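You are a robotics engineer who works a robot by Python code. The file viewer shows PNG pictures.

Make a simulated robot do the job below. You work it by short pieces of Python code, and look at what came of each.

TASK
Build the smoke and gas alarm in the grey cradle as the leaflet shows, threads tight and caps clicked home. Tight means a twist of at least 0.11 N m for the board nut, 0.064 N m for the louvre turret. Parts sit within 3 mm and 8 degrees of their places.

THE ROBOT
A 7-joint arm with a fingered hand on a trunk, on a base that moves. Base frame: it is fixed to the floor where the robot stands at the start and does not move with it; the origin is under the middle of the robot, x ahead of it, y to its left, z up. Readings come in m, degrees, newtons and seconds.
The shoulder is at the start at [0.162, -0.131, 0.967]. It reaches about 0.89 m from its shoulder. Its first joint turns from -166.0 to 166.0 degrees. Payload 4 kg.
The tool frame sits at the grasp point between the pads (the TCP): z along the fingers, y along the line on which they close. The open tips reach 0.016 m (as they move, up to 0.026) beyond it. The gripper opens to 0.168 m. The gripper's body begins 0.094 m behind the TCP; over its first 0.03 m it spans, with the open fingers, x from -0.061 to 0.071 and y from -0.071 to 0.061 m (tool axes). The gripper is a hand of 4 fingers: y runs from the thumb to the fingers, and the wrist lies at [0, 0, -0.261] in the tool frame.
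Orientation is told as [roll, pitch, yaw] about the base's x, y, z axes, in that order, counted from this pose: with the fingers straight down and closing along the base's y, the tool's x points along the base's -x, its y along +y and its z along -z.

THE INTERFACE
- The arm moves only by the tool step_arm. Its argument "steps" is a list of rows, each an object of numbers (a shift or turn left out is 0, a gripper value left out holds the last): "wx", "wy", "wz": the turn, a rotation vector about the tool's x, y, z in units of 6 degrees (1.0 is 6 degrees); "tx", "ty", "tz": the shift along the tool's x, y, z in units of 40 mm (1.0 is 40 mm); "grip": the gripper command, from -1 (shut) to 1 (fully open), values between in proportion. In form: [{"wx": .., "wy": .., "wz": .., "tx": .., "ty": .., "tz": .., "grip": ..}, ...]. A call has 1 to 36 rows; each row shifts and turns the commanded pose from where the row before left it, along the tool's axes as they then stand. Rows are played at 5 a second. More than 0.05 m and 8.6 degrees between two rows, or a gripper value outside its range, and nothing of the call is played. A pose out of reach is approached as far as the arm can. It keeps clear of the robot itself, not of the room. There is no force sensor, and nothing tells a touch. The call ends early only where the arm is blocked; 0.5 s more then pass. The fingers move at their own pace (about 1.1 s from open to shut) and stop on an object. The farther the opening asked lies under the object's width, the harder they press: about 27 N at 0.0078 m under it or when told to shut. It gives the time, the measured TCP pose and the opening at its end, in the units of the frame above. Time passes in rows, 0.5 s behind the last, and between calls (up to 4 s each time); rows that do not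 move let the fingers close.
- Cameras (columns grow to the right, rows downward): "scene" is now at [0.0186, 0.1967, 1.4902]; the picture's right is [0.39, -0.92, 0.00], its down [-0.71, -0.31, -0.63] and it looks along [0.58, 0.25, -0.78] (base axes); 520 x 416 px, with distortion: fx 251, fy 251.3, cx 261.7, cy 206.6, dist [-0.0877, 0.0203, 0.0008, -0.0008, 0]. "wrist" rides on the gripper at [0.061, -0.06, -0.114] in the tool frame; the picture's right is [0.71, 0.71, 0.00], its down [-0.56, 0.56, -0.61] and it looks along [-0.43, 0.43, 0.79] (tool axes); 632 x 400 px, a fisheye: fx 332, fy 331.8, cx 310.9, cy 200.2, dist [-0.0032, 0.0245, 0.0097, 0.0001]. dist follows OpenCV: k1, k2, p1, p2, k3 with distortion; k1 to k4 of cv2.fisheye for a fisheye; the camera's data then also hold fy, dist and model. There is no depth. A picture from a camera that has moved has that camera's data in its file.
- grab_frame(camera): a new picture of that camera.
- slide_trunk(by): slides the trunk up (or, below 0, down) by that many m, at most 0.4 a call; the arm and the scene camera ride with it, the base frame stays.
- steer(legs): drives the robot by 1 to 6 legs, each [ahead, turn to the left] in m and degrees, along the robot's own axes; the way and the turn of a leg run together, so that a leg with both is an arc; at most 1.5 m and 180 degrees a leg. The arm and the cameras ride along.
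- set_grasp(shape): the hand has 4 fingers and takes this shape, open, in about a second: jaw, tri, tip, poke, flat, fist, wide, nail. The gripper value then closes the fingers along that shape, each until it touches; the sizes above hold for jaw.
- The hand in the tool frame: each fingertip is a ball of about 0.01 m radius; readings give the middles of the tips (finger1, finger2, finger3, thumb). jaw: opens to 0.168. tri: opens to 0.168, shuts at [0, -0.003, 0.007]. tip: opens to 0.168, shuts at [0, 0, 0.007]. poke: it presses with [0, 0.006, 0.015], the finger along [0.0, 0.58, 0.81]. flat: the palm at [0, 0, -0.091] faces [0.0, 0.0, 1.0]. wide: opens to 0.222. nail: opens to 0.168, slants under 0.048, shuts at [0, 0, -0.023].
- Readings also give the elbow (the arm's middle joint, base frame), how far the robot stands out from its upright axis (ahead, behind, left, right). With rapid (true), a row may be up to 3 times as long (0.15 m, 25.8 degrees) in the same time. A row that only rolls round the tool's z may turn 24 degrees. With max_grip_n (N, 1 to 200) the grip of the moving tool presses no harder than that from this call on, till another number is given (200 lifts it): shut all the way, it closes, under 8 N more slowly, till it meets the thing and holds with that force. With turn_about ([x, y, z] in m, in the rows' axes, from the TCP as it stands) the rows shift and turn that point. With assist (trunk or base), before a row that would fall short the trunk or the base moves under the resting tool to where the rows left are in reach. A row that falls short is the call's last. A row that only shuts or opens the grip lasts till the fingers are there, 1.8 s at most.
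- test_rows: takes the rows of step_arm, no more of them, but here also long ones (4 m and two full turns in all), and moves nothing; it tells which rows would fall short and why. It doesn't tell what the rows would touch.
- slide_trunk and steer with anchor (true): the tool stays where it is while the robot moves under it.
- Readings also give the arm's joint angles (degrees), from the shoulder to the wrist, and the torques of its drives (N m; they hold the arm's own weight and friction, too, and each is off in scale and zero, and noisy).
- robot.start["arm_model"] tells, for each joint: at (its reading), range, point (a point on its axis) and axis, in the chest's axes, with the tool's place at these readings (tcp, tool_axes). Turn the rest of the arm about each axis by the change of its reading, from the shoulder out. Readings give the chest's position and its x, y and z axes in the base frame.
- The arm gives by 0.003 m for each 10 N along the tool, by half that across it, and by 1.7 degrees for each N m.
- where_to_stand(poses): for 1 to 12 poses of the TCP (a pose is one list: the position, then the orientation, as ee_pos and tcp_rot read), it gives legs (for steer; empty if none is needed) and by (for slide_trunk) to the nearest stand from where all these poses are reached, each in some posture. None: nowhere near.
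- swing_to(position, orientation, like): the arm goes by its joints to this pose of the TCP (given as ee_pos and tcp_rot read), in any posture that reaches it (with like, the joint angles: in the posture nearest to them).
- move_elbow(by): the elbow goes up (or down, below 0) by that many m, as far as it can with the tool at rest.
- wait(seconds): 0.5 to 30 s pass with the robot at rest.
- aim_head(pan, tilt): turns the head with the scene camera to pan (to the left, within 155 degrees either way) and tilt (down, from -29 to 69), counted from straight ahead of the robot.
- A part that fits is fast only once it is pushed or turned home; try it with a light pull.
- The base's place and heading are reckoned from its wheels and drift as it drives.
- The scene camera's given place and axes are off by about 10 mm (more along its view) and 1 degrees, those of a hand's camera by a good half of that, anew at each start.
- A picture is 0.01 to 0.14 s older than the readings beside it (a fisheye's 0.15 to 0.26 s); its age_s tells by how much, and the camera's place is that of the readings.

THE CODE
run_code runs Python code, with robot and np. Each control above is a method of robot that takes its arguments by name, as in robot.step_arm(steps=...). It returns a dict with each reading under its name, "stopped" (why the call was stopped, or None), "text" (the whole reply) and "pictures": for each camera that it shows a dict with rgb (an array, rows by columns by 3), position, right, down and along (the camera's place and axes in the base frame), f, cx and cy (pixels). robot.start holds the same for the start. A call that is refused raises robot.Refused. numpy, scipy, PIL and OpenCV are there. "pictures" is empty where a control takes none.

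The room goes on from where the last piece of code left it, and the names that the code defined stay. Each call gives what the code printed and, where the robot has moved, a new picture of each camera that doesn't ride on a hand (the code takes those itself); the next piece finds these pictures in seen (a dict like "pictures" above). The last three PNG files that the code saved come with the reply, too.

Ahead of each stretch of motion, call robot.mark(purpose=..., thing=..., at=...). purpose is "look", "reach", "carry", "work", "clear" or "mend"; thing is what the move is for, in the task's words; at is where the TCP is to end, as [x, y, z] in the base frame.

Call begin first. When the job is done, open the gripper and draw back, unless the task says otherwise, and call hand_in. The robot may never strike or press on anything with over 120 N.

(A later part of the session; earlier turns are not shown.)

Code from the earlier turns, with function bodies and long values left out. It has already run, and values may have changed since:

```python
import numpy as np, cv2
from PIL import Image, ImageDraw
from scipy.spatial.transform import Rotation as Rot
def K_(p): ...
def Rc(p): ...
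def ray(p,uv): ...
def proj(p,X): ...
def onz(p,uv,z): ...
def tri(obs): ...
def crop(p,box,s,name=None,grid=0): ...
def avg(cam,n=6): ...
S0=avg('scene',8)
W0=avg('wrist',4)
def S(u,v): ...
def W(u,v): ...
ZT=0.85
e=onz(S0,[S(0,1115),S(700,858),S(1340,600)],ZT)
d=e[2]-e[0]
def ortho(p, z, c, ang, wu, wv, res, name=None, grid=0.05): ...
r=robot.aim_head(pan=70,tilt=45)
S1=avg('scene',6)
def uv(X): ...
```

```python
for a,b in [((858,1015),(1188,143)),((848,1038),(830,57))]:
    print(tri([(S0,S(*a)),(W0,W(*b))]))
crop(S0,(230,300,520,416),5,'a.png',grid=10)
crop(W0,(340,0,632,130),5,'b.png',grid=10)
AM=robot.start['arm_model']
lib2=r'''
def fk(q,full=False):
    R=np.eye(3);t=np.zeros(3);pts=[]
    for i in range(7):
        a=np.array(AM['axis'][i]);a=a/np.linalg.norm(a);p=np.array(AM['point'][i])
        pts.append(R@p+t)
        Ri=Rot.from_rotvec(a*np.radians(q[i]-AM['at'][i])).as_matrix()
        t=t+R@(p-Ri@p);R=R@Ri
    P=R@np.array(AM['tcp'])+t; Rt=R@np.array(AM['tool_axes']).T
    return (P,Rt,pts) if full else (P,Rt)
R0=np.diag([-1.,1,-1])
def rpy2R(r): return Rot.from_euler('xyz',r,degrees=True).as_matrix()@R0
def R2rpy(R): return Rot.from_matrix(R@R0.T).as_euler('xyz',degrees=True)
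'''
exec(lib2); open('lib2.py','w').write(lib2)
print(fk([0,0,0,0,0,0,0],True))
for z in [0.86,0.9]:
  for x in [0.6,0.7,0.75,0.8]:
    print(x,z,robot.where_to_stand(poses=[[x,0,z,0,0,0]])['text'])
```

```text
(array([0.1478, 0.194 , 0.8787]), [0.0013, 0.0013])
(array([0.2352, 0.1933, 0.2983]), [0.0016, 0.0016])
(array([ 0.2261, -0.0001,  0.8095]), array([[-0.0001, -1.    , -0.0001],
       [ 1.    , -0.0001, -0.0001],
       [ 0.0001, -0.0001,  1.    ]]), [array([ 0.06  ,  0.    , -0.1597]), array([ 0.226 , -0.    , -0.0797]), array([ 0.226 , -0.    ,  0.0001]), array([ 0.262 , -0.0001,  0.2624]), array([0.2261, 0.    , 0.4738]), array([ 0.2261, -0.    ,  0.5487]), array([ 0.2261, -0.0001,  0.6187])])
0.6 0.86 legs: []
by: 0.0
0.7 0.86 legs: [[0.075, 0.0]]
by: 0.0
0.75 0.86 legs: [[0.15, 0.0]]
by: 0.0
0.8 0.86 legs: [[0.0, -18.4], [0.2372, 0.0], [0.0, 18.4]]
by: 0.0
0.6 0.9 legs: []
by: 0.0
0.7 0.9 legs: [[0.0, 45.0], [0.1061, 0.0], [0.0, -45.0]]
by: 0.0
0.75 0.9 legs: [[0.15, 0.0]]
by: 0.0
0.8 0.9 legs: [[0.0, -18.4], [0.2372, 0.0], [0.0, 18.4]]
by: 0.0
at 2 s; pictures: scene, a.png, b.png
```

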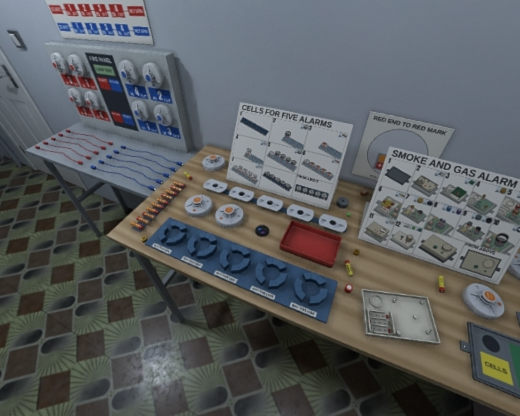

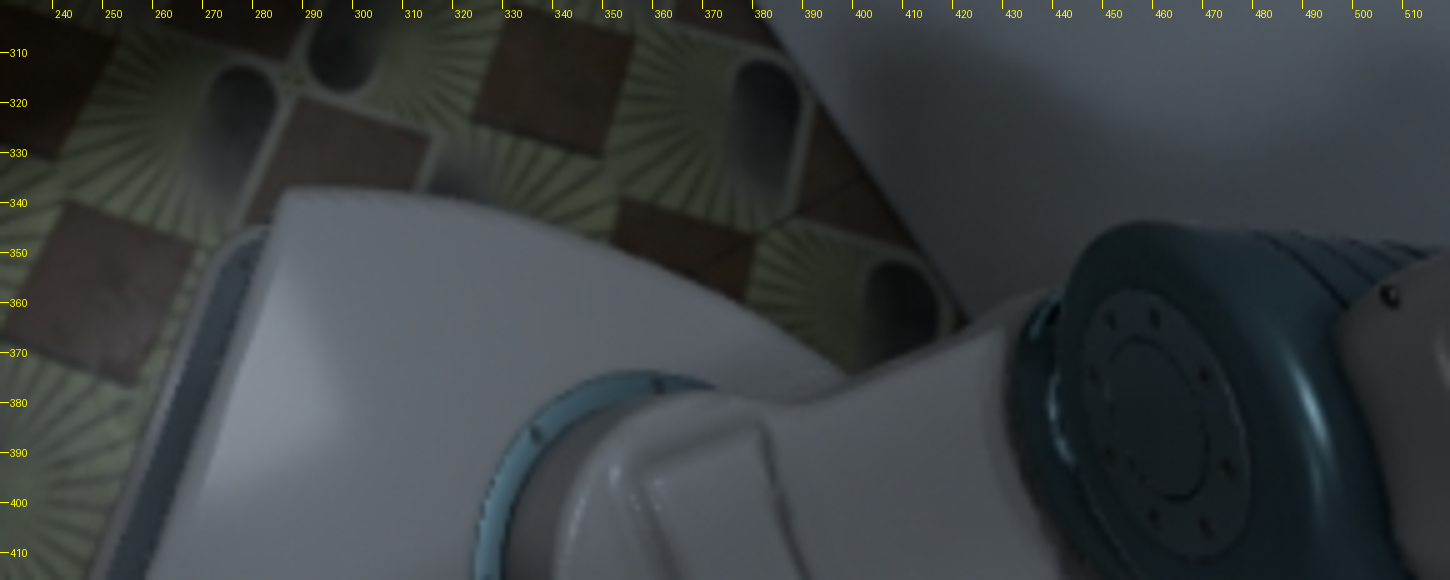

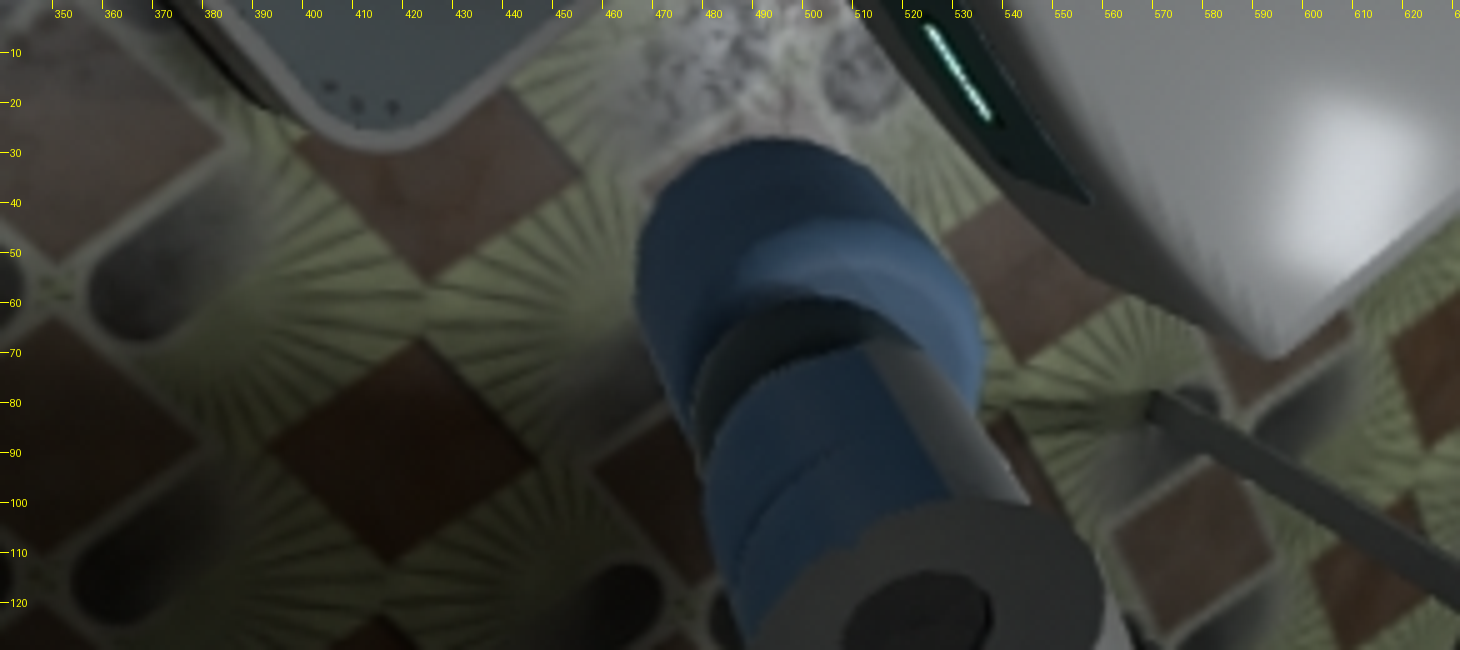

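```python
print(onz(S0,[(286,338),(310,338.5),(330,342),(350,348),(370,357),(398,374)],0.8787))
def onu(p,px,u):
    d=uv(ray(p,px));o=uv(p['position']);return o+d*(u-o[0])/d[0]
def onv(p,px,v):
    d=uv(ray(p,px));o=uv(p['position']);return o+d*(v-o[1])/d[1]
print(uv(onz(S0,[S(596,595),S(927,500)],0.853)))
print(onu(S0,S(893,243),0.305))
for v in [0.85,0.88,0.9,0.92]: print(v,onv(S0,S(893,243),v),onv(S0,S(513,318),v))
print('teal',uv(onz(W0,W(598,731),0.858)))
print('back edge',uv(onz(W0,W(560,741),0.85)))
crop(W0,(230,290,380,400),8,'a.png',grid=10)
```

```text
[[ 0.1472  0.1924  0.8787]
 [ 0.1668  0.1422  0.8787]
 [ 0.1767  0.0985  0.8787]
 [ 0.1812  0.0538  0.8787]
 [ 0.1795  0.0087  0.8787]
 [ 0.1685 -0.0535  0.8787]]
[[-0.1192  0.7444  0.853 ]
 [ 0.3027  0.7456  0.853 ]]
[0.305  0.9021 1.1115]
0.85 [0.2751 0.85   1.1378] [-0.1207  0.85    1.1352]
0.88 [0.2923 0.88   1.1226] [-0.1205  0.88    1.1199]
0.9 [0.3038 0.9    1.1125] [-0.1203  0.9     1.1097]
0.92 [0.3153 0.92   1.1024] [-0.1202  0.92    1.0996]
teal [0.3375 0.9709 0.858 ]
back edge [0.389  1.0256 0.85  ]
at 2 s; pictures: a.png
```

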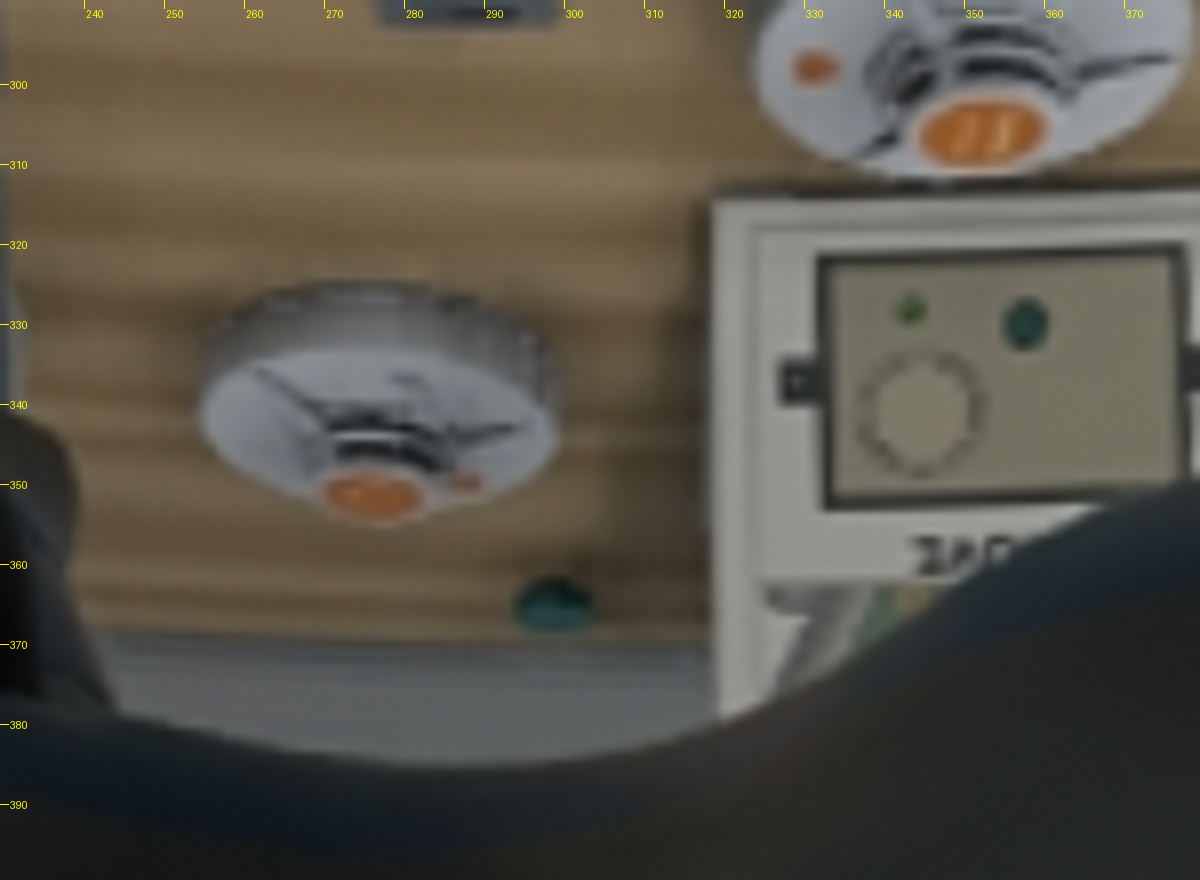

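```python
robot.mark(purpose='look',thing='own trunk and floor before driving',at=[0.4126,-0.0233,1.0865])
r=robot.aim_head(pan=-90,tilt=58); print(r['stands out'])
S2=avg('scene',4); print(S2['position'])
crop(S2,(0,0,520,416),3,'a.png',grid=20)
```

```text
[0.518, 0.255, 0.267, 0.267]
[-0.06    0.0862  1.4802]
at 4 s; pictures: scene, a.png
```

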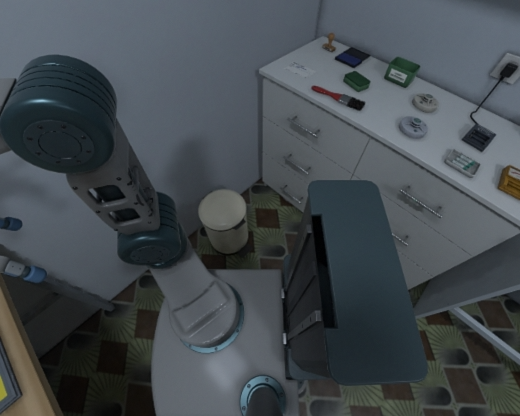

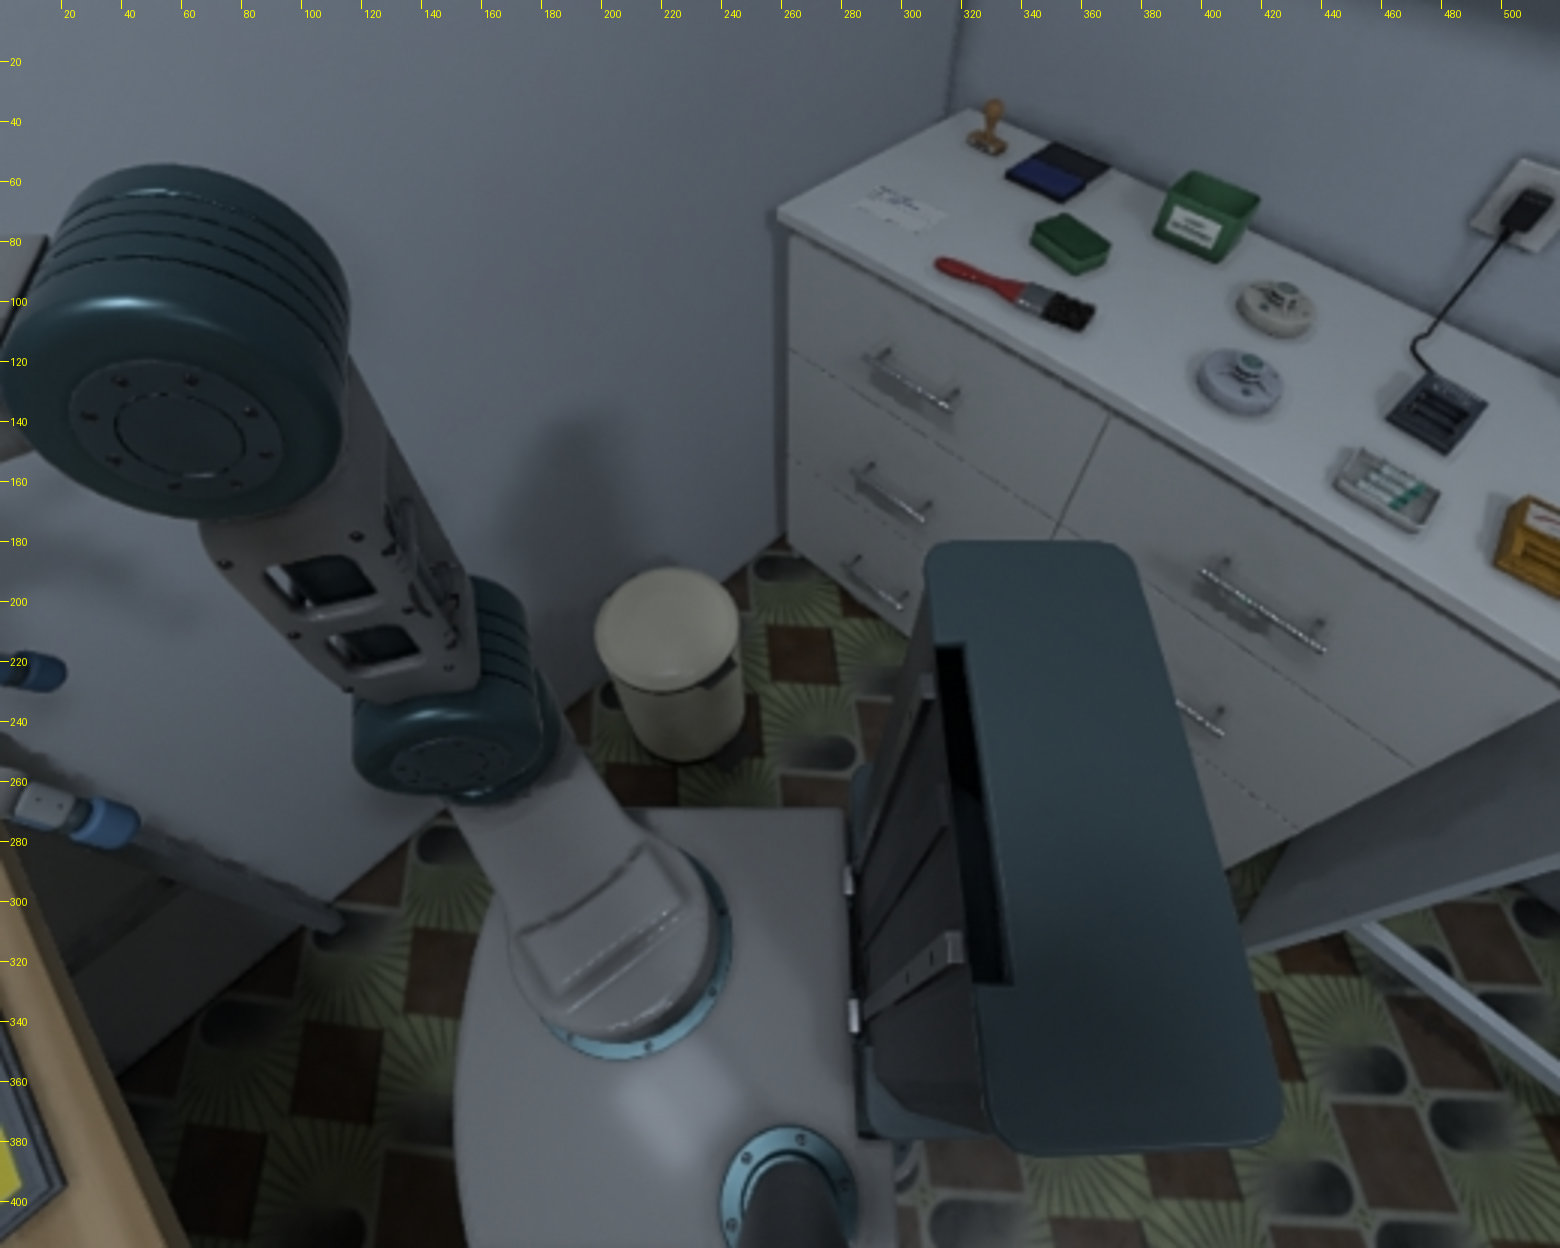

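```python
print('trunk',onz(S2,[S(843,808),S(640,808),S(455,1130),S(895,1240)],0.8787))
for n,a,z in [('drawer foot',(790,540),0),('drawer foot2',(1230,868),0),('wallfoot',(400,840),0),('bin',(690,760),0),('t2 corner',(1237,950),0.75),('t2 corner',(1237,950),0.85),('t2 e',(1555,705),0.75),('t2 e2',(1555,865),0.75),('leg foot',(335,920),0),('drawer top',(780,212),0.85),('drawer top2',(1555,690),0.85),('table edge',(190,1245),0.85)]:
    print(n,uv(onz(S2,S(*a),z)))
for z in [1.0,1.1,1.15,1.2]: print(z,onz(S2,[S(928,545),S(1135,545),S(1280,1140),S(995,1152)],z))
```

```text
trunk [[-0.1068 -0.1082  0.8787]
 [ 0.0597 -0.108   0.8787]
 [ 0.1672  0.1226  0.8787]
 [-0.1306  0.1819  0.8787]]
drawer foot [ 0.7085 -0.8083  0.    ]
drawer foot2 [-0.4844 -0.8493 -0.    ]
wallfoot [0.7312 0.2799 0.    ]
bin [ 0.4489 -0.2511  0.    ]
t2 corner [-0.3343 -0.3454  0.75  ]
t2 corner [-0.3027 -0.2956  0.85  ]
t2 e [-0.4908 -0.8511  0.75  ]
t2 e2 [-0.5454 -0.6521  0.75  ]
leg foot [0.6838 0.4555 0.    ]
drawer top [ 0.7081 -0.7812  0.85  ]
drawer top2 [-0.4329 -0.7505  0.85  ]
table edge [0.1072 0.3883 0.85  ]
1.0 [[-0.1746 -0.2848  1.    ]
 [-0.3463 -0.2861  1.    ]
 [-0.3333  0.1245  1.    ]
 [-0.1729  0.1242  1.    ]]
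1.1 [[-0.1507 -0.2076  1.1   ]
 [-0.2867 -0.2085  1.1   ]
 [-0.2764  0.1166  1.1   ]
 [-0.1494  0.1163  1.1   ]]
1.15 [[-0.1388 -0.1689  1.15  ]
 [-0.2569 -0.1698  1.15  ]
 [-0.248   0.1126  1.15  ]
 [-0.1376  0.1123  1.15  ]]
1.2 [[-0.1269 -0.1303  1.2   ]
 [-0.2271 -0.131   1.2   ]
 [-0.2195  0.1086  1.2   ]
 [-0.1259  0.1084  1.2   ]]
at 4 s; pictures: none, as the robot has not moved
```

```python
lib3=r'''
C45=np.sqrt(.5)
TB=np.array([[C45,C45,0],[-C45,C45,0],[0,0,1.]])  # columns: u,v,z in base
def B(u,v=None,z=None):
    X=np.array(u,float) if v is None else np.array([u,v,z],float)
    return X@TB.T
def uv(X): return np.array(X,float)@TB
ST={}
def upd(r):
    if 'ee_pos' in r:
        ST['r']=r; ST['P']=np.array(r['ee_pos']); ST['R']=rpy2R(r['tcp_rot'])
    return r
def show(r=None):
    r=r or ST['r']
    print('t',r['time_s'],'uvz',uv(r['ee_pos']),'rot',r['tcp_rot'],'w',r['grip_width'],r['shape'],'stop',r['stopped'])
    print('  q',r['joint angles'],'tq',r['joint torques'],'chestz',r['chest position'][2],'base',uv(list(r['robot x, y, heading'][:2])+[0])[:2],r['robot x, y, heading'][2])
'''
exec(lib3); open('lib3.py','w').write(lib3)
robot.mark(purpose='reach',thing='work stand alongside the bench',at=list(B(-0.50,0.23,1.135)))
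r=upd(robot.slide_trunk(by=0.05)); show()
r=upd(robot.steer(legs=[[0.29,135]])); show(); print(r['text'])
S3=avg('scene',4); W3=avg('wrist',2)
crop(S3,(0,0,520,416),3,'a.png',grid=20);crop(W3,(0,0,632,400),2,'b.png',grid=20)
```

```text
t 5.6 uvz [0.3096 0.2748 1.1363] rot [-0.1, -0.1, 0.0] w 0.1678 jaw stop None
  q [52.1, -68.6, -9.6, 99.5, -24.7, 90.2, -48.8] tq [0.52, -0.58, -6.72, -5.88, 0.12, 0.15, 0.02] chestz 1.0967 base [ 0.0029 -0.0015] -0.1
t 11.7 uvz [-0.4983  0.2402  1.1359] rot [0.0, -0.1, 134.1] w 0.1678 jaw stop None
  q [52.1, -68.5, -9.6, 99.5, -24.8, 90.1, -48.8] tq [0.31, -0.21, -6.9, -5.45, 0.03, -0.01, 0.01] chestz 1.0964 base [-0.0872  0.2118] 133.9
time_s: 11.7
ee_pos: [-0.1825, 0.5222, 1.1359]
tcp_rot: [0.0, -0.1, 134.1]
grip_width: 0.1678
shape: jaw
fingertips: [[0.0926, 0.0001, 0.0068], [0.0009, 0.093, 0.0075], [-0.0931, 0.0, 0.0071], [-0.0001, -0.0929, 0.0081]]
joint angles: [52.1, -68.5, -9.6, 99.5, -24.8, 90.1, -48.8]
joint torques: [0.31, -0.21, -6.9, -5.45, 0.03, -0.01, 0.01]
elbow: [0.0784, 0.4125, 1.3591]
trunk travel left (down, up): [-0.58, 0.01]
robot x, y, heading: [0.0881, 0.2114, 133.9]
stands out: [0.518, 0.255, 0.267, 0.267]
chest position: [0.0872, 0.2073, 1.0964]
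chest axes: [[-0.6959, 0.7181, 0.0002], [-0.7181, -0.6959, 0.0], [0.0001, -0.0001, 1.0]]
head pan, tilt: [-90.1, 58.1]
cut short: leg 1
at 12 s; pictures: scene, a.png, b.png
```

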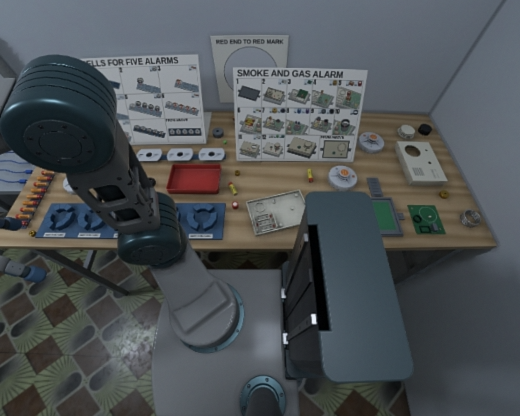

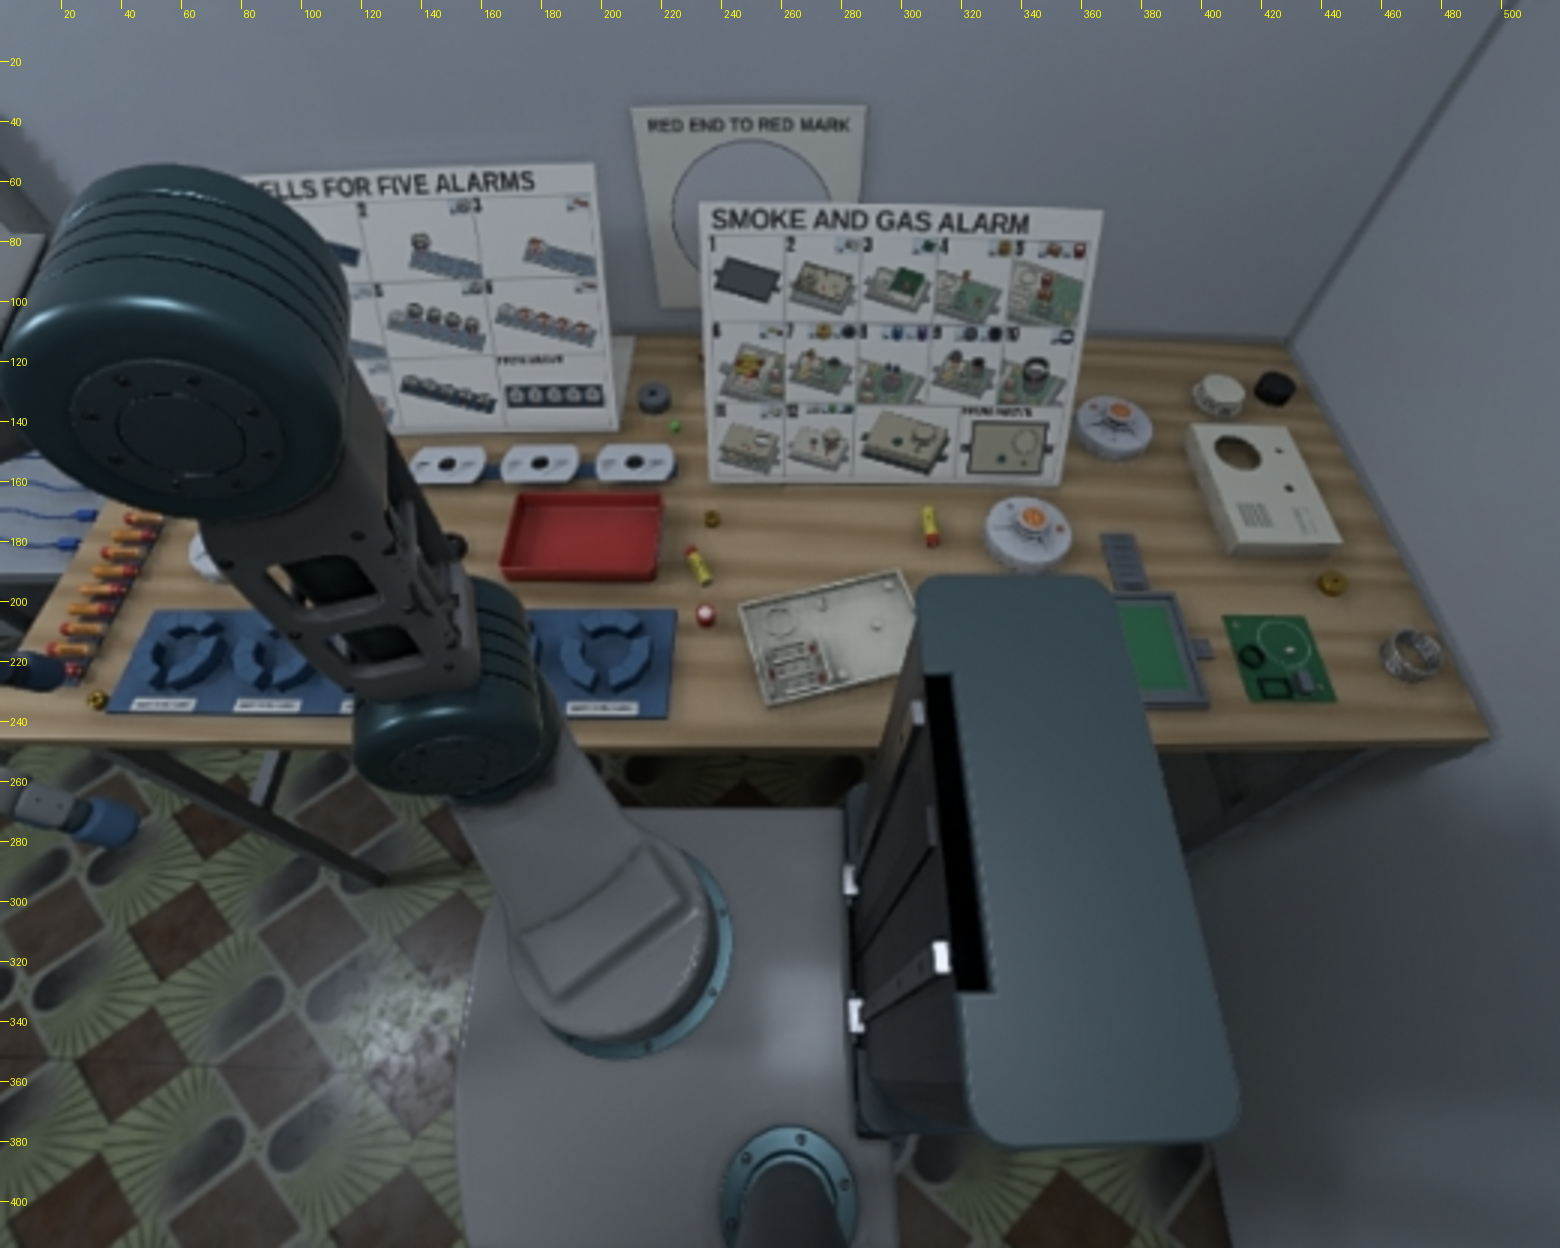

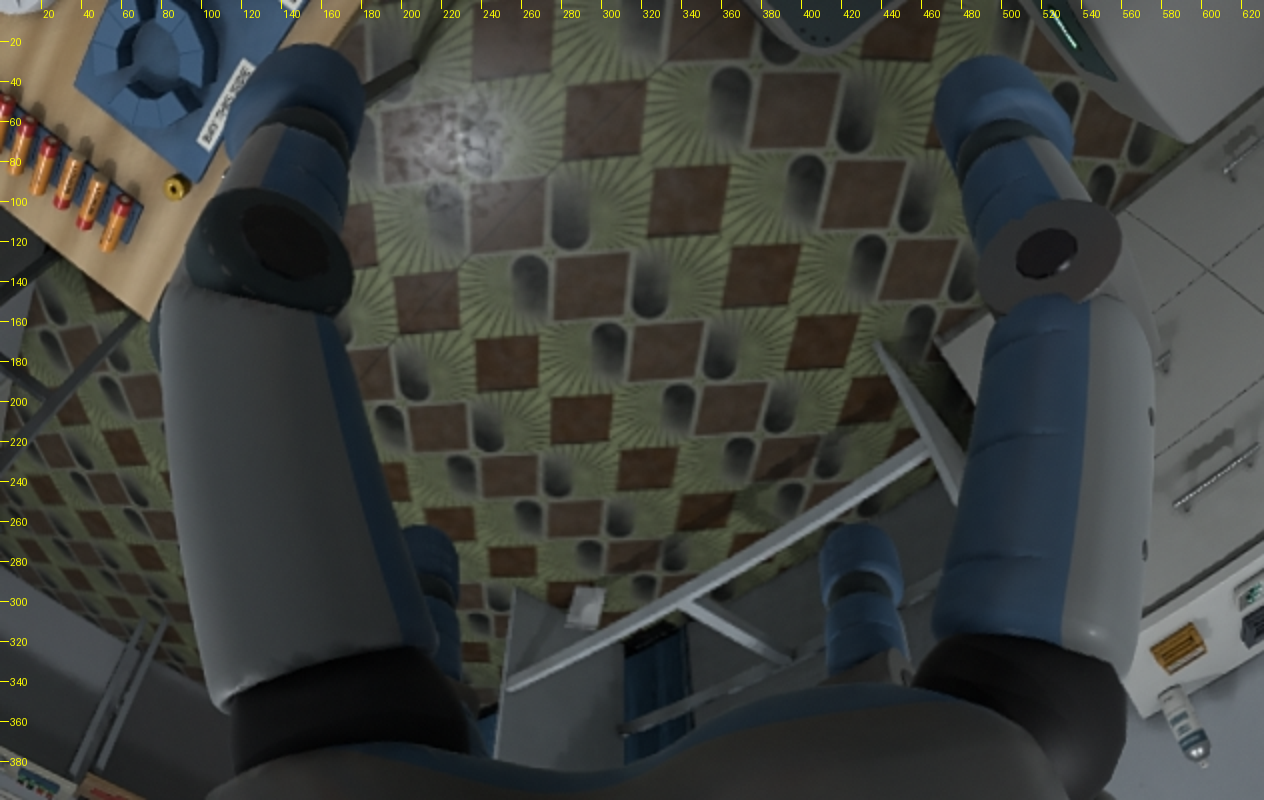

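```python
print(uv(onz(S3,[S(20,738),S(330,742),S(700,742),S(1250,740),S(1490,734),S(1290,345),S(640,338)],0.85)))
ortho(S3,ZT,B(0.2,0.72,0),-45,1.1,0.7,0.0007,'a.png')
crop(S3,(390,170,500,250),12,'b.png',grid=10)
```

```text
[[-0.8198  0.416   0.85  ]
 [-0.4761  0.4113  0.85  ]
 [-0.1054  0.4086  0.85  ]
 [ 0.4425  0.3977  0.85  ]
 [ 0.7111  0.3954  0.85  ]
 [ 0.7315  1.012   0.85  ]
 [-0.2188  1.021   0.85  ]]
at 12 s; pictures: a.png, b.png
```

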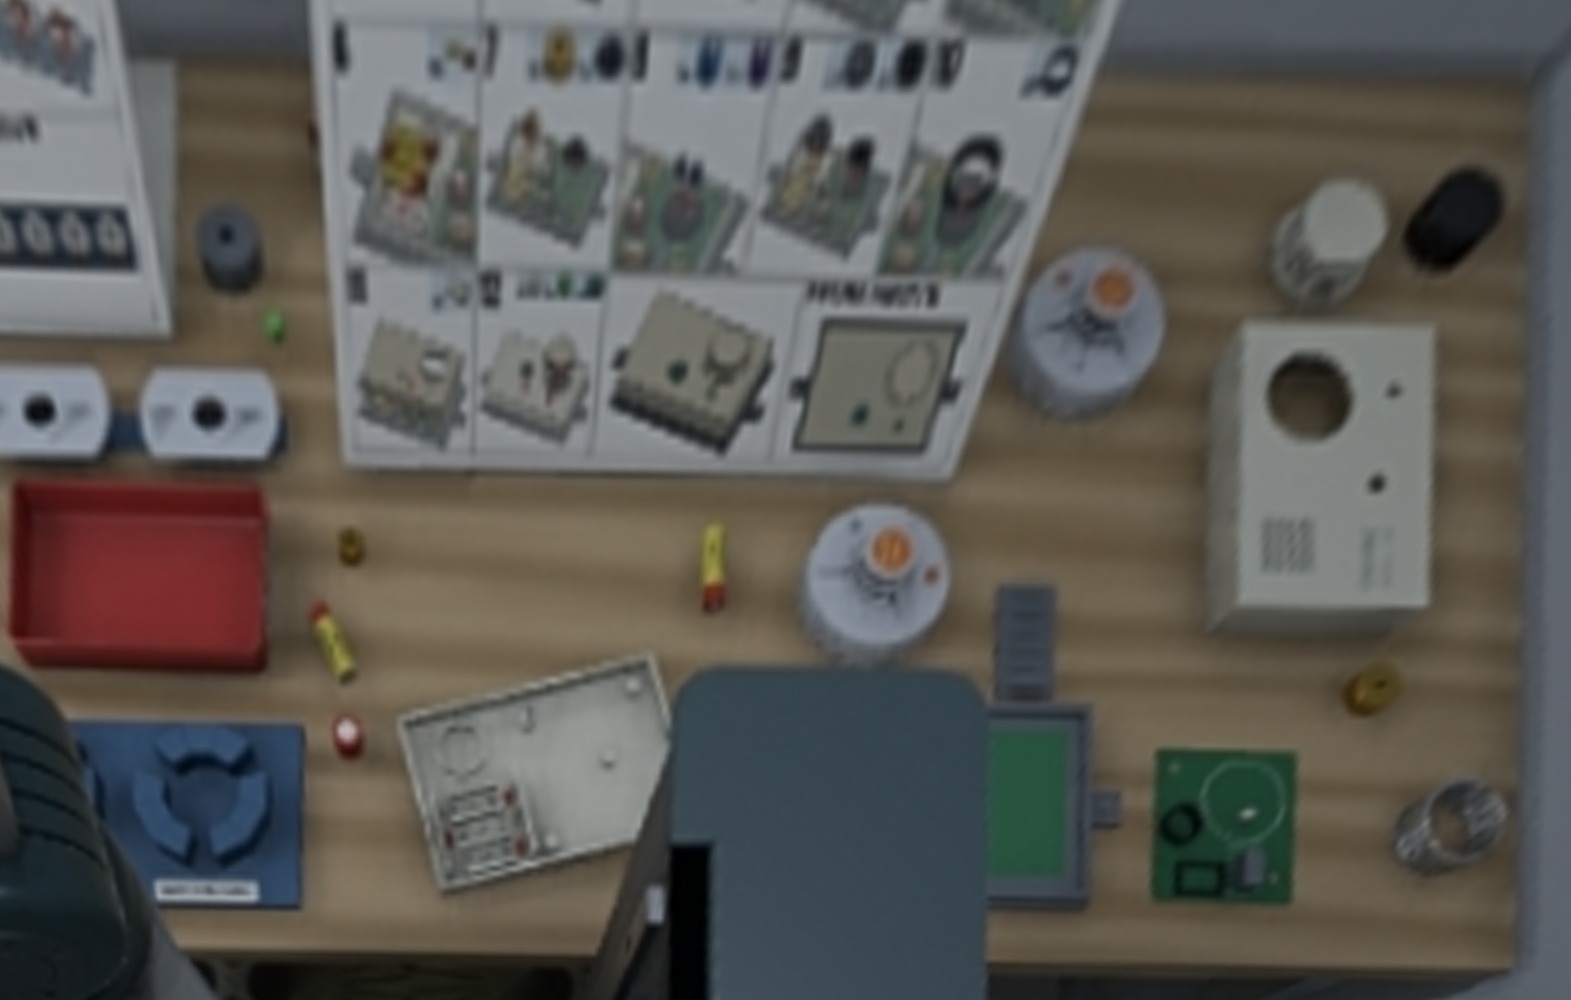

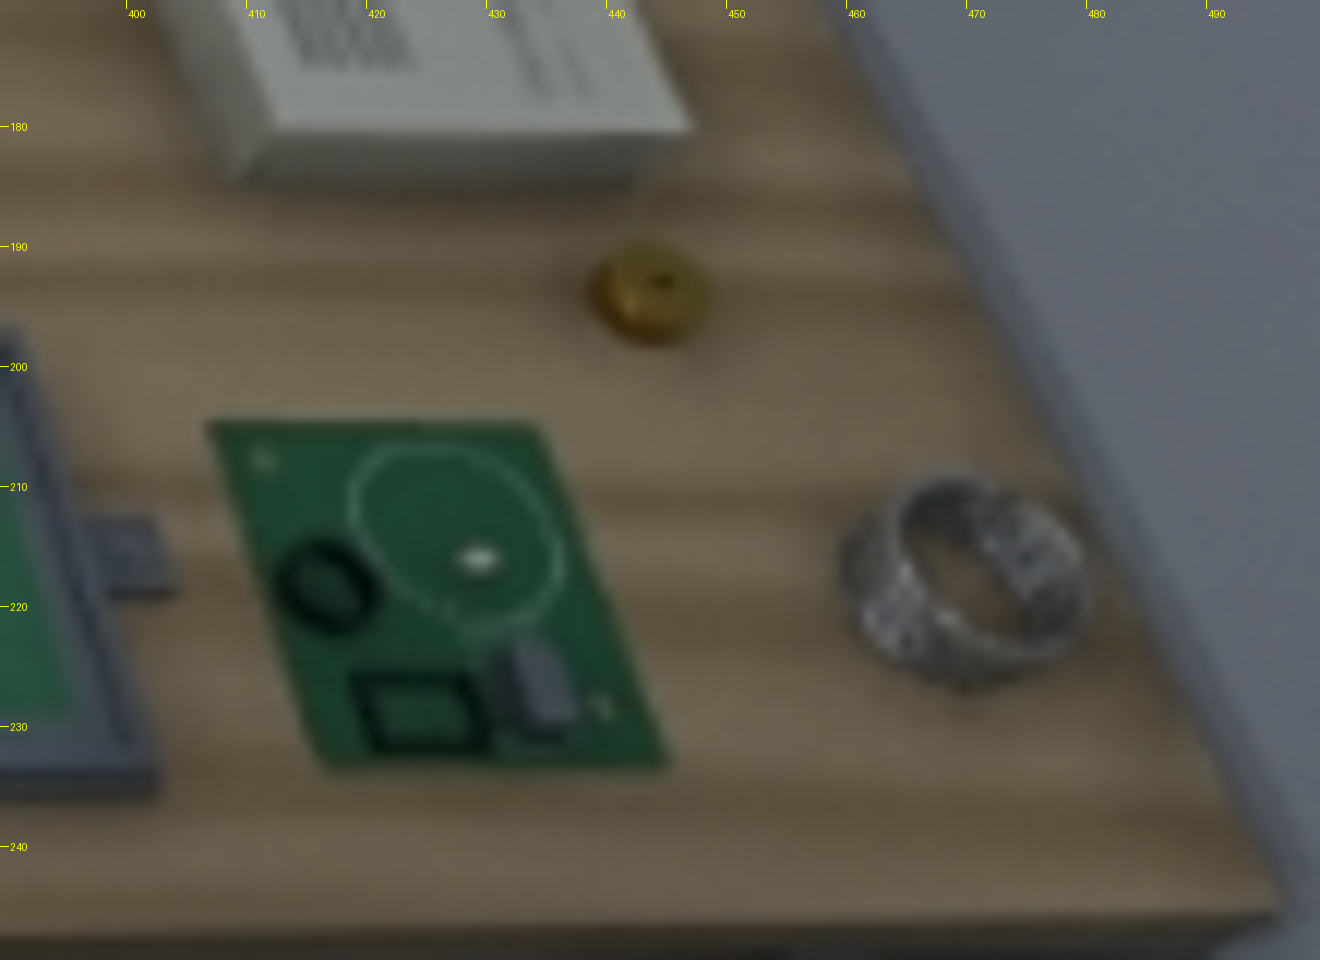

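```python
lib4=r'''
def Ry_(yaw,tilt=0,tdir=90):
    """tool down with base yaw; fingers tilted by tilt deg toward bench direction tdir (0=+u, 90=+v)"""
    d=B(np.cos(np.radians(tdir)),np.sin(np.radians(tdir)),0)
    ax=np.cross([0,0,-1.],d)
    return Rot.from_rotvec(ax*np.radians(tilt)).as_matrix()@Rot.from_euler('z',yaw,degrees=True).as_matrix()@R0
def g_of(w,wmax=0.168): return float(np.clip(2*w/wmax-1,-1,1))
def sync():
    ST['cP']=ST['P'].copy(); ST['cR']=ST['R'].copy()
def plan(wps,step=0.04,astep=7.5,blend=0.03,ease=True):
    """wps: list of dict(P,R,g,step,rv). smooth polyline from the commanded pose -> list of (P,R,g)"""
    P=ST['cP'];R=ST['cR'];g=ST['g'];dense=[(P,R,g)];cost=[0.]
    for w in wps:
        P2=np.array(w.get('P',P),float);R2=w.get('R',R);g2=w.get('g',g)
        rv=Rot.from_matrix(R2@R.T).as_rotvec()
        if w.get('long'): rv=rv-rv/np.linalg.norm(rv)*2*np.pi
        c=max(np.linalg.norm(P2-P)/w.get('step',step),np.degrees(np.linalg.norm(rv))/w.get('astep',astep),abs(g2-g)/0.4,1e-6)
        n=max(2,int(c*20))
        for i in range(1,n+1):
            s=i/n; dense.append((P+(P2-P)*s,Rot.from_rotvec(rv*s).as_matrix()@R,g+(g2-g)*s)); cost.append(cost[-1]+c/n)
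        P,R,g=P2,R2,g2
    cost=np.array(cost);T=cost[-1]
    PP=np.array([d[0] for d in dense]);GG=np.array([d[2] for d in dense])
    from scipy.spatial.transform import Slerp
    sl=Slerp(cost,Rot.from_matrix([d[1] for d in dense]))
    k=(2.0 if T>2.5 else 1.0) if ease else 1e-3   # box filter width in rows: eases ends and rounds corners
    N=max(1,int(np.ceil(T+k-1e-6)));out=[]
    for i in range(1,N+1):
        t=i*(T+k)/N; ts=np.clip(np.linspace(t-k,t,21),0,T)
        Pm=np.array([np.interp(ts,cost,PP[:,j]).mean() for j in range(3)])
        out.append((Pm,sl([min(ts.mean(),T)]).as_matrix()[0],float(np.interp(ts.mean(),cost,GG))))
    out[-1]=(P,R,g)
    return out
def rows_of(path,P=None,R=None):
    P=ST['cP'] if P is None else P;R=ST['cR'] if R is None else R;rows=[]
    for P2,R2,g in path:
        t=R.T@(P2-P)/0.04;w=np.degrees(Rot.from_matrix(R.T@R2).as_rotvec())/6
        rows.append(dict(tx=float(t[0]),ty=float(t[1]),tz=float(t[2]),wx=float(w[0]),wy=float(w[1]),wz=float(w[2]),grip=float(np.clip(g,-1,1))))
        P,R=P2,R2
    return rows
def test(wps,**k):
    rows=rows_of(plan(wps,**k))
    for i in range(0,1):
        r=robot.test_rows(steps=rows[:36]); print(len(rows),'rows:',r['text'])
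    return r
def run(path,quiet=False,**kw):
    for i in range(0,len(path),36):
        seg=path[i:i+36]
        r=upd(robot.step_arm(steps=rows_of(seg),**kw))
        ST['cP'],ST['cR'],ST['g']=seg[-1]
        if r['stopped'] or 'short' in r['text'] or 'block' in r['text']:
            print('!!',r['stopped'],r['text'].split('head pan')[-1]); ST['halt']=True; break
    e=ST['P']-ST['cP'];a=np.degrees(Rot.from_matrix(ST['R']@ST['cR'].T).as_rotvec())
    if not quiet: show()
    print('  err uvz mm',np.round(uv(e)*1000,1),'deg',np.round(uv(a),2))
    return r
def go(wps,quiet=False,kw={},**k):
    ST['halt']=False
    if isinstance(wps,dict): wps=[wps]
    return run(plan(wps,**k),quiet,**kw)
PICS={}
def snap(name,n=3):
    p=avg('wrist',n); p['P']=ST['P'].copy();p['R']=ST['R'].copy();p['tips']=np.array(ST['r']['fingertips']);p['r']={k:v for k,v in ST['r'].items() if k!='pictures'}; PICS[name]=p; return p
'''
exec(lib4); open('lib4.py','w').write(lib4)
ST['g']=1.0; sync()
CAMP=np.array([0.061,-0.06,-0.114])
def look_leaf(u,dist=0.24,s=0.16):
    R=Ry_(0,22); aim=np.array([u,0.747+s*.5,0.853+s*.866]); cam=B(aim+dist*np.array([0,-.866,.5]))
    return dict(P=cam-R@CAMP,R=R)
L1=look_leaf(-0.03); print(uv(L1['P']))
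test([dict(P=B(-0.25,0.55,1.10),R=Ry_(50,10)),L1])
print(robot.test_rows(steps=rows_of([(B(-0.25,0.55,1.10),Ry_(50,10),1),(L1['P'],L1['R'],1),(look_leaf(0.21)['P'],L1['R'],1)])))
```

```text
[-0.0293  0.7412  1.0379]
21 rows: would fall short: row 6, 7, 8, 9, 10, 11, 12, 13, 14, 15, 16, 17, 18, 19, 20, 21 (row 6: the arm would meet the robot's body; short by 0.019 m and 4.0 degrees; another posture of the arm reaches the last pose; with assist the robot looks for a place from which the rows are in reach)
fingertips at the last pose, as now bent (base frame): [[0.415, 0.55, 1.008], [0.501, 0.636, 1.058], [0.594, 0.543, 1.058], [0.508, 0.457, 1.009]]
{'stopped': None, 'text': "would fall short: row 1, 2, 3 (row 1: the arm would meet the robot's body; short by 0.229 m and 48.0 degrees; another posture of the arm reaches the last pose; with assist the robot looks for a place from which the rows are in reach)\nfingertips at the last pose, as now bent (base frame): [[0.585, 0.38, 1.009], [0.671, 0.466, 1.058], [0.764, 0.373, 1.058], [0.678, 0.287, 1.009]]", 'would fall short': "row 1, 2, 3 (row 1: the arm would meet the robot's body; short by 0.229 m and 48.0 degrees; another posture of the arm reaches the last pose; with assist the robot looks for a place from which the rows are in reach)", 'fingertips at the last pose, as now bent (base frame)': [[0.585, 0.38, 1.009], [0.671, 0.466, 1.058], [0.764, 0.373, 1.058], [0.678, 0.287, 1.009]], 'pictures': {}}
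at 12 s; pictures: scene
```

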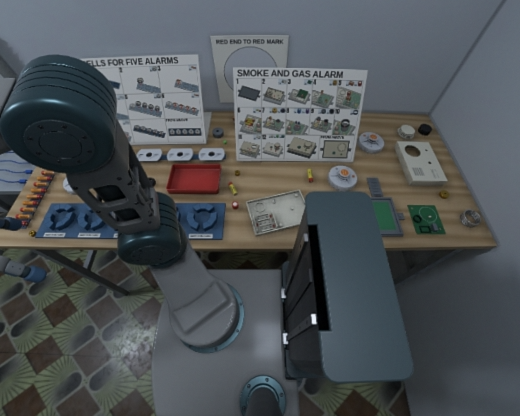

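```python
lib5=r'''
from scipy.optimize import least_squares
LO=np.array([r[0] for r in AM['range']]);HI=np.array([r[1] for r in AM['range']])
def chest(r=None):
    r=r or ST['r']; return np.array(r['chest position']),np.array(r['chest axes']).T
def fkb(q,ch=None):
    o,A=ch or chest();P,R,pts=fk(q,True);return o+A@P,A@R,[o+A@p for p in pts]
def ik(P,R,q0,q1=None,ch=None,w=0.00005):
    q0=np.clip(np.array(q0,float),LO+1,HI-1)
    def f(q):
        p,r,_=fkb(q,ch)
        e=[(p-P)*10,Rot.from_matrix(r@R.T).as_rotvec()*3,(q-q0)*w]
        if q1 is not None: e.append([(q[0]-q1)*0.002])
        return np.concatenate(e)
    s=least_squares(f,q0,bounds=(LO,HI));p,r,_=fkb(s.x,ch)
    return s.x,np.linalg.norm(p-P),np.degrees(np.linalg.norm(Rot.from_matrix(r@R.T).as_rotvec()))
def chest_at(u,v=0.212,z=1.096,h=134.1):
    return B(u,v,z),Rot.from_euler('z',h,degrees=True).as_matrix()
'''
exec(lib5); open('lib5.py','w').write(lib5)
qc=np.array(ST['r']['joint angles']); print(uv(fkb(qc)[0]),uv(ST['P']))
for q1 in [20,40,60]:
  for L in [L1,look_leaf(0.21),dict(P=B(0.025,0.53,0.87),R=Ry_(-30))]:
    q,e,a=ik(L['P'],L['R'],[q1,70,10,80,0,80,-30],q1); print(q1,np.round(q),round(e,4),round(a,1))
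qg,_,_=ik(L1['P'],L1['R'],[45,70,10,80,0,80,-30],45)
for s in np.linspace(0,1,9):
    p,r,pts=fkb(qc+(qg-qc)*s); print(uv(p),uv(r[:,2]),uv(pts[3]))
```

```text
[-0.4978  0.2392  1.1368] [-0.4983  0.2402  1.1359]
20 [ 20. 109.  36.  64. -29.  60. -57.] 0.0 0.0
20 [ 78.  74.  48.  43. -61.  68. -47.] 0.001 0.2
20 [ 20. 120.  34.  97.   0.  49. -66.] 0.0 0.0
40 [ 40.  90.  21.  87. -24.  53. -64.] 0.0 0.0
40 [ 78.  74.  48.  43. -61.  68. -47.] 0.0007 0.2
40 [ 40. 103.  25. 112.   0.  42. -69.] 0.0 0.0
60 [ 60.  68.   8. 103. -21.  49. -66.] 0.0 0.0
60 [ 79.  73.  48.  43. -61.  68. -47.] 0.0003 0.1
60 [ 60.  84.  16. 127.   0.  37. -70.] 0.0 0.0
[-0.4978  0.2392  1.1368] [-0.0005  0.0006 -1.    ] [-0.2368  0.344   1.3611]
[-0.5456  0.3145  1.1256] [-0.0367 -0.0323 -0.9988] [-0.2541  0.3406  1.3612]
[-0.5676  0.409   1.114 ] [-0.0897 -0.0384 -0.9952] [-0.2702  0.3469  1.3603]
[-0.5562  0.5131  1.1021] [-0.1454 -0.0116 -0.9893] [-0.2805  0.3613  1.3585]
[-0.5076  0.6146  1.0899] [-0.1875  0.0474 -0.9811] [-0.2816  0.3807  1.3558]
[-0.4225  0.7     1.0774] [-0.2014  0.1309 -0.9707] [-0.2716  0.4004  1.3521]
[-0.3067  0.7561  1.0645] [-0.1763  0.2253 -0.9582] [-0.2506  0.4155  1.3476]
[-0.1709  0.7721  1.0513] [-0.1081  0.3128 -0.9437] [-0.2211  0.4212  1.3423]
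[-0.0293  0.7412  1.0379] [ 0.      0.3746 -0.9272] [-0.187  0.414  1.336]
at 12 s; pictures: none, as the robot has not moved
```

```python
robot.mark(purpose='reach',thing='work stand by the grey cradle',at=list(B(-0.11,0.235,1.135)))
r=upd(robot.steer(legs=[[-0.39,0]])); show(); sync(); print(r['text'].split('head pan')[-1])
S4=avg('scene',4)
print(uv(onz(S4,[(100,247),(490,245)],0.85)))
qc=np.array(ST['r']['joint angles'])
L1=look_leaf(0.21)
for q1 in [20,35,50]:
  for L in [L1,look_leaf(-0.03),dict(P=B(0.025,0.53,0.87),R=Ry_(-30)),dict(P=B(0.305,0.517,0.87),R=Ry_(-45)),dict(P=B(0.5,0.5,0.87),R=Ry_(-45))]:
    q,e,a=ik(L['P'],L['R'],[q1,70,10,80,0,80,-30],q1); print(q1,np.round(q),round(e,4),round(a,1))
```

```text
t 14.2 uvz [-0.1137  0.2326  1.1362] rot [0.0, -0.1, 134.1] w 0.1678 jaw stop None
  q [52.1, -68.5, -9.6, 99.5, -24.8, 90.1, -48.8] tq [0.68, -0.22, -6.69, -5.66, 0.03, -0.02, -0.01] chestz 1.0962 base [0.299  0.2005] 134.1
, tilt: [-90.0, 58.1]
[[-0.1212  0.4038  0.85  ]
 [ 1.0738  0.3868  0.85  ]]
20 [ 20.  90.  19.  89. -12.  51. -55.] 0.0 0.0
20 [ 20.  51.  18.  90.  11.  50. -36.] 0.0 0.0
20 [ 20.  57.  11. 135.  -0.  34.  -3.] 0.0 0.0
20 [ 20. 110.  21. 120.  -0.  40. -41.] 0.0 0.0
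20 [ 20. 129.  47.  75.  -0.  59. -60.] 0.0 0.0
35 [ 35.  74.  10. 101. -11.  48. -55.] 0.0 0.0
35 [ 35.  30.  12.  99.  13.  48. -33.] 0.0 0.0
35 [ 35.  35.   5. 143.  -0.  32.   4.] 0.0 0.0
35 [ 35.  97.  14. 130.  -0.  36. -43.] 0.0 0.0
35 [ 35. 117.  39.  88.  -0.  53. -63.] 0.0 0.0
50 [ 50.  55.   2. 111.  -8.  46. -54.] 0.0 0.0
50 [ 50.   8.   9. 103.  17.  48. -28.] 0.0 0.0
50 [ 50.  10.   2. 146.  -0.  31.  14.] 0.0 0.0
50 [ 50.  82.   7. 140.  -0.  33. -43.] 0.0 0.0
50 [ 50. 104.  32. 101.  -0.  47. -65.] 0.0 0.0
at 14 s; pictures: scene
```

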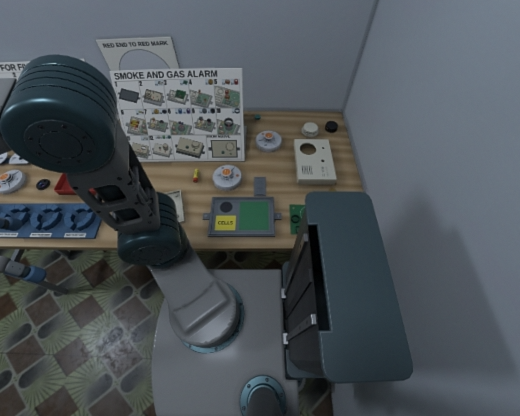

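```python
L1=look_leaf(-0.035)
qg,_,_=ik(L1['P'],L1['R'],[20,51,18,90,11,50,-36],22); print(qg)
tips=np.array([[0.134,0,-0.01],[0,0.103,0.016],[-0.134,0,-0.01],[0,-0.103,0.016]])
def leafgap(X):
    X=uv(X); return (-(X[...,1]-0.745)*.866+(X[...,2]-0.853)*.5)
for s in np.linspace(0,1,9):
    p,r,pts=fkb(qc+(qg-qc)*s); print(uv(p),np.round(leafgap(p+tips@r.T),3))
crop(S4,(220,90,380,200),8,'a.png',grid=10)
```

```text
[ 21.9949  47.1801  17.3668  91.0641  11.467   50.1988 -35.2833]
[-0.1139  0.2331  1.1363] [0.592 0.666 0.588 0.488]
[-0.1665  0.2701  1.1253] [0.586 0.627 0.518 0.453]
[-0.21    0.3232  1.1137] [0.563 0.565 0.437 0.411]
[-0.2384  0.3902  1.1016] [0.522 0.485 0.351 0.363]
[-0.2466  0.4669  1.089 ] [0.465 0.391 0.264 0.31 ]
[-0.231   0.5475  1.0762] [0.394 0.29  0.184 0.256]
[-0.1896  0.6251  1.0632] [0.315 0.192 0.117 0.204]
[-0.1231  0.692   1.0503] [0.235 0.105 0.069 0.16 ]
[-0.0343  0.7412  1.0379] [0.162 0.038 0.045 0.128]
at 14 s; pictures: a.png
```

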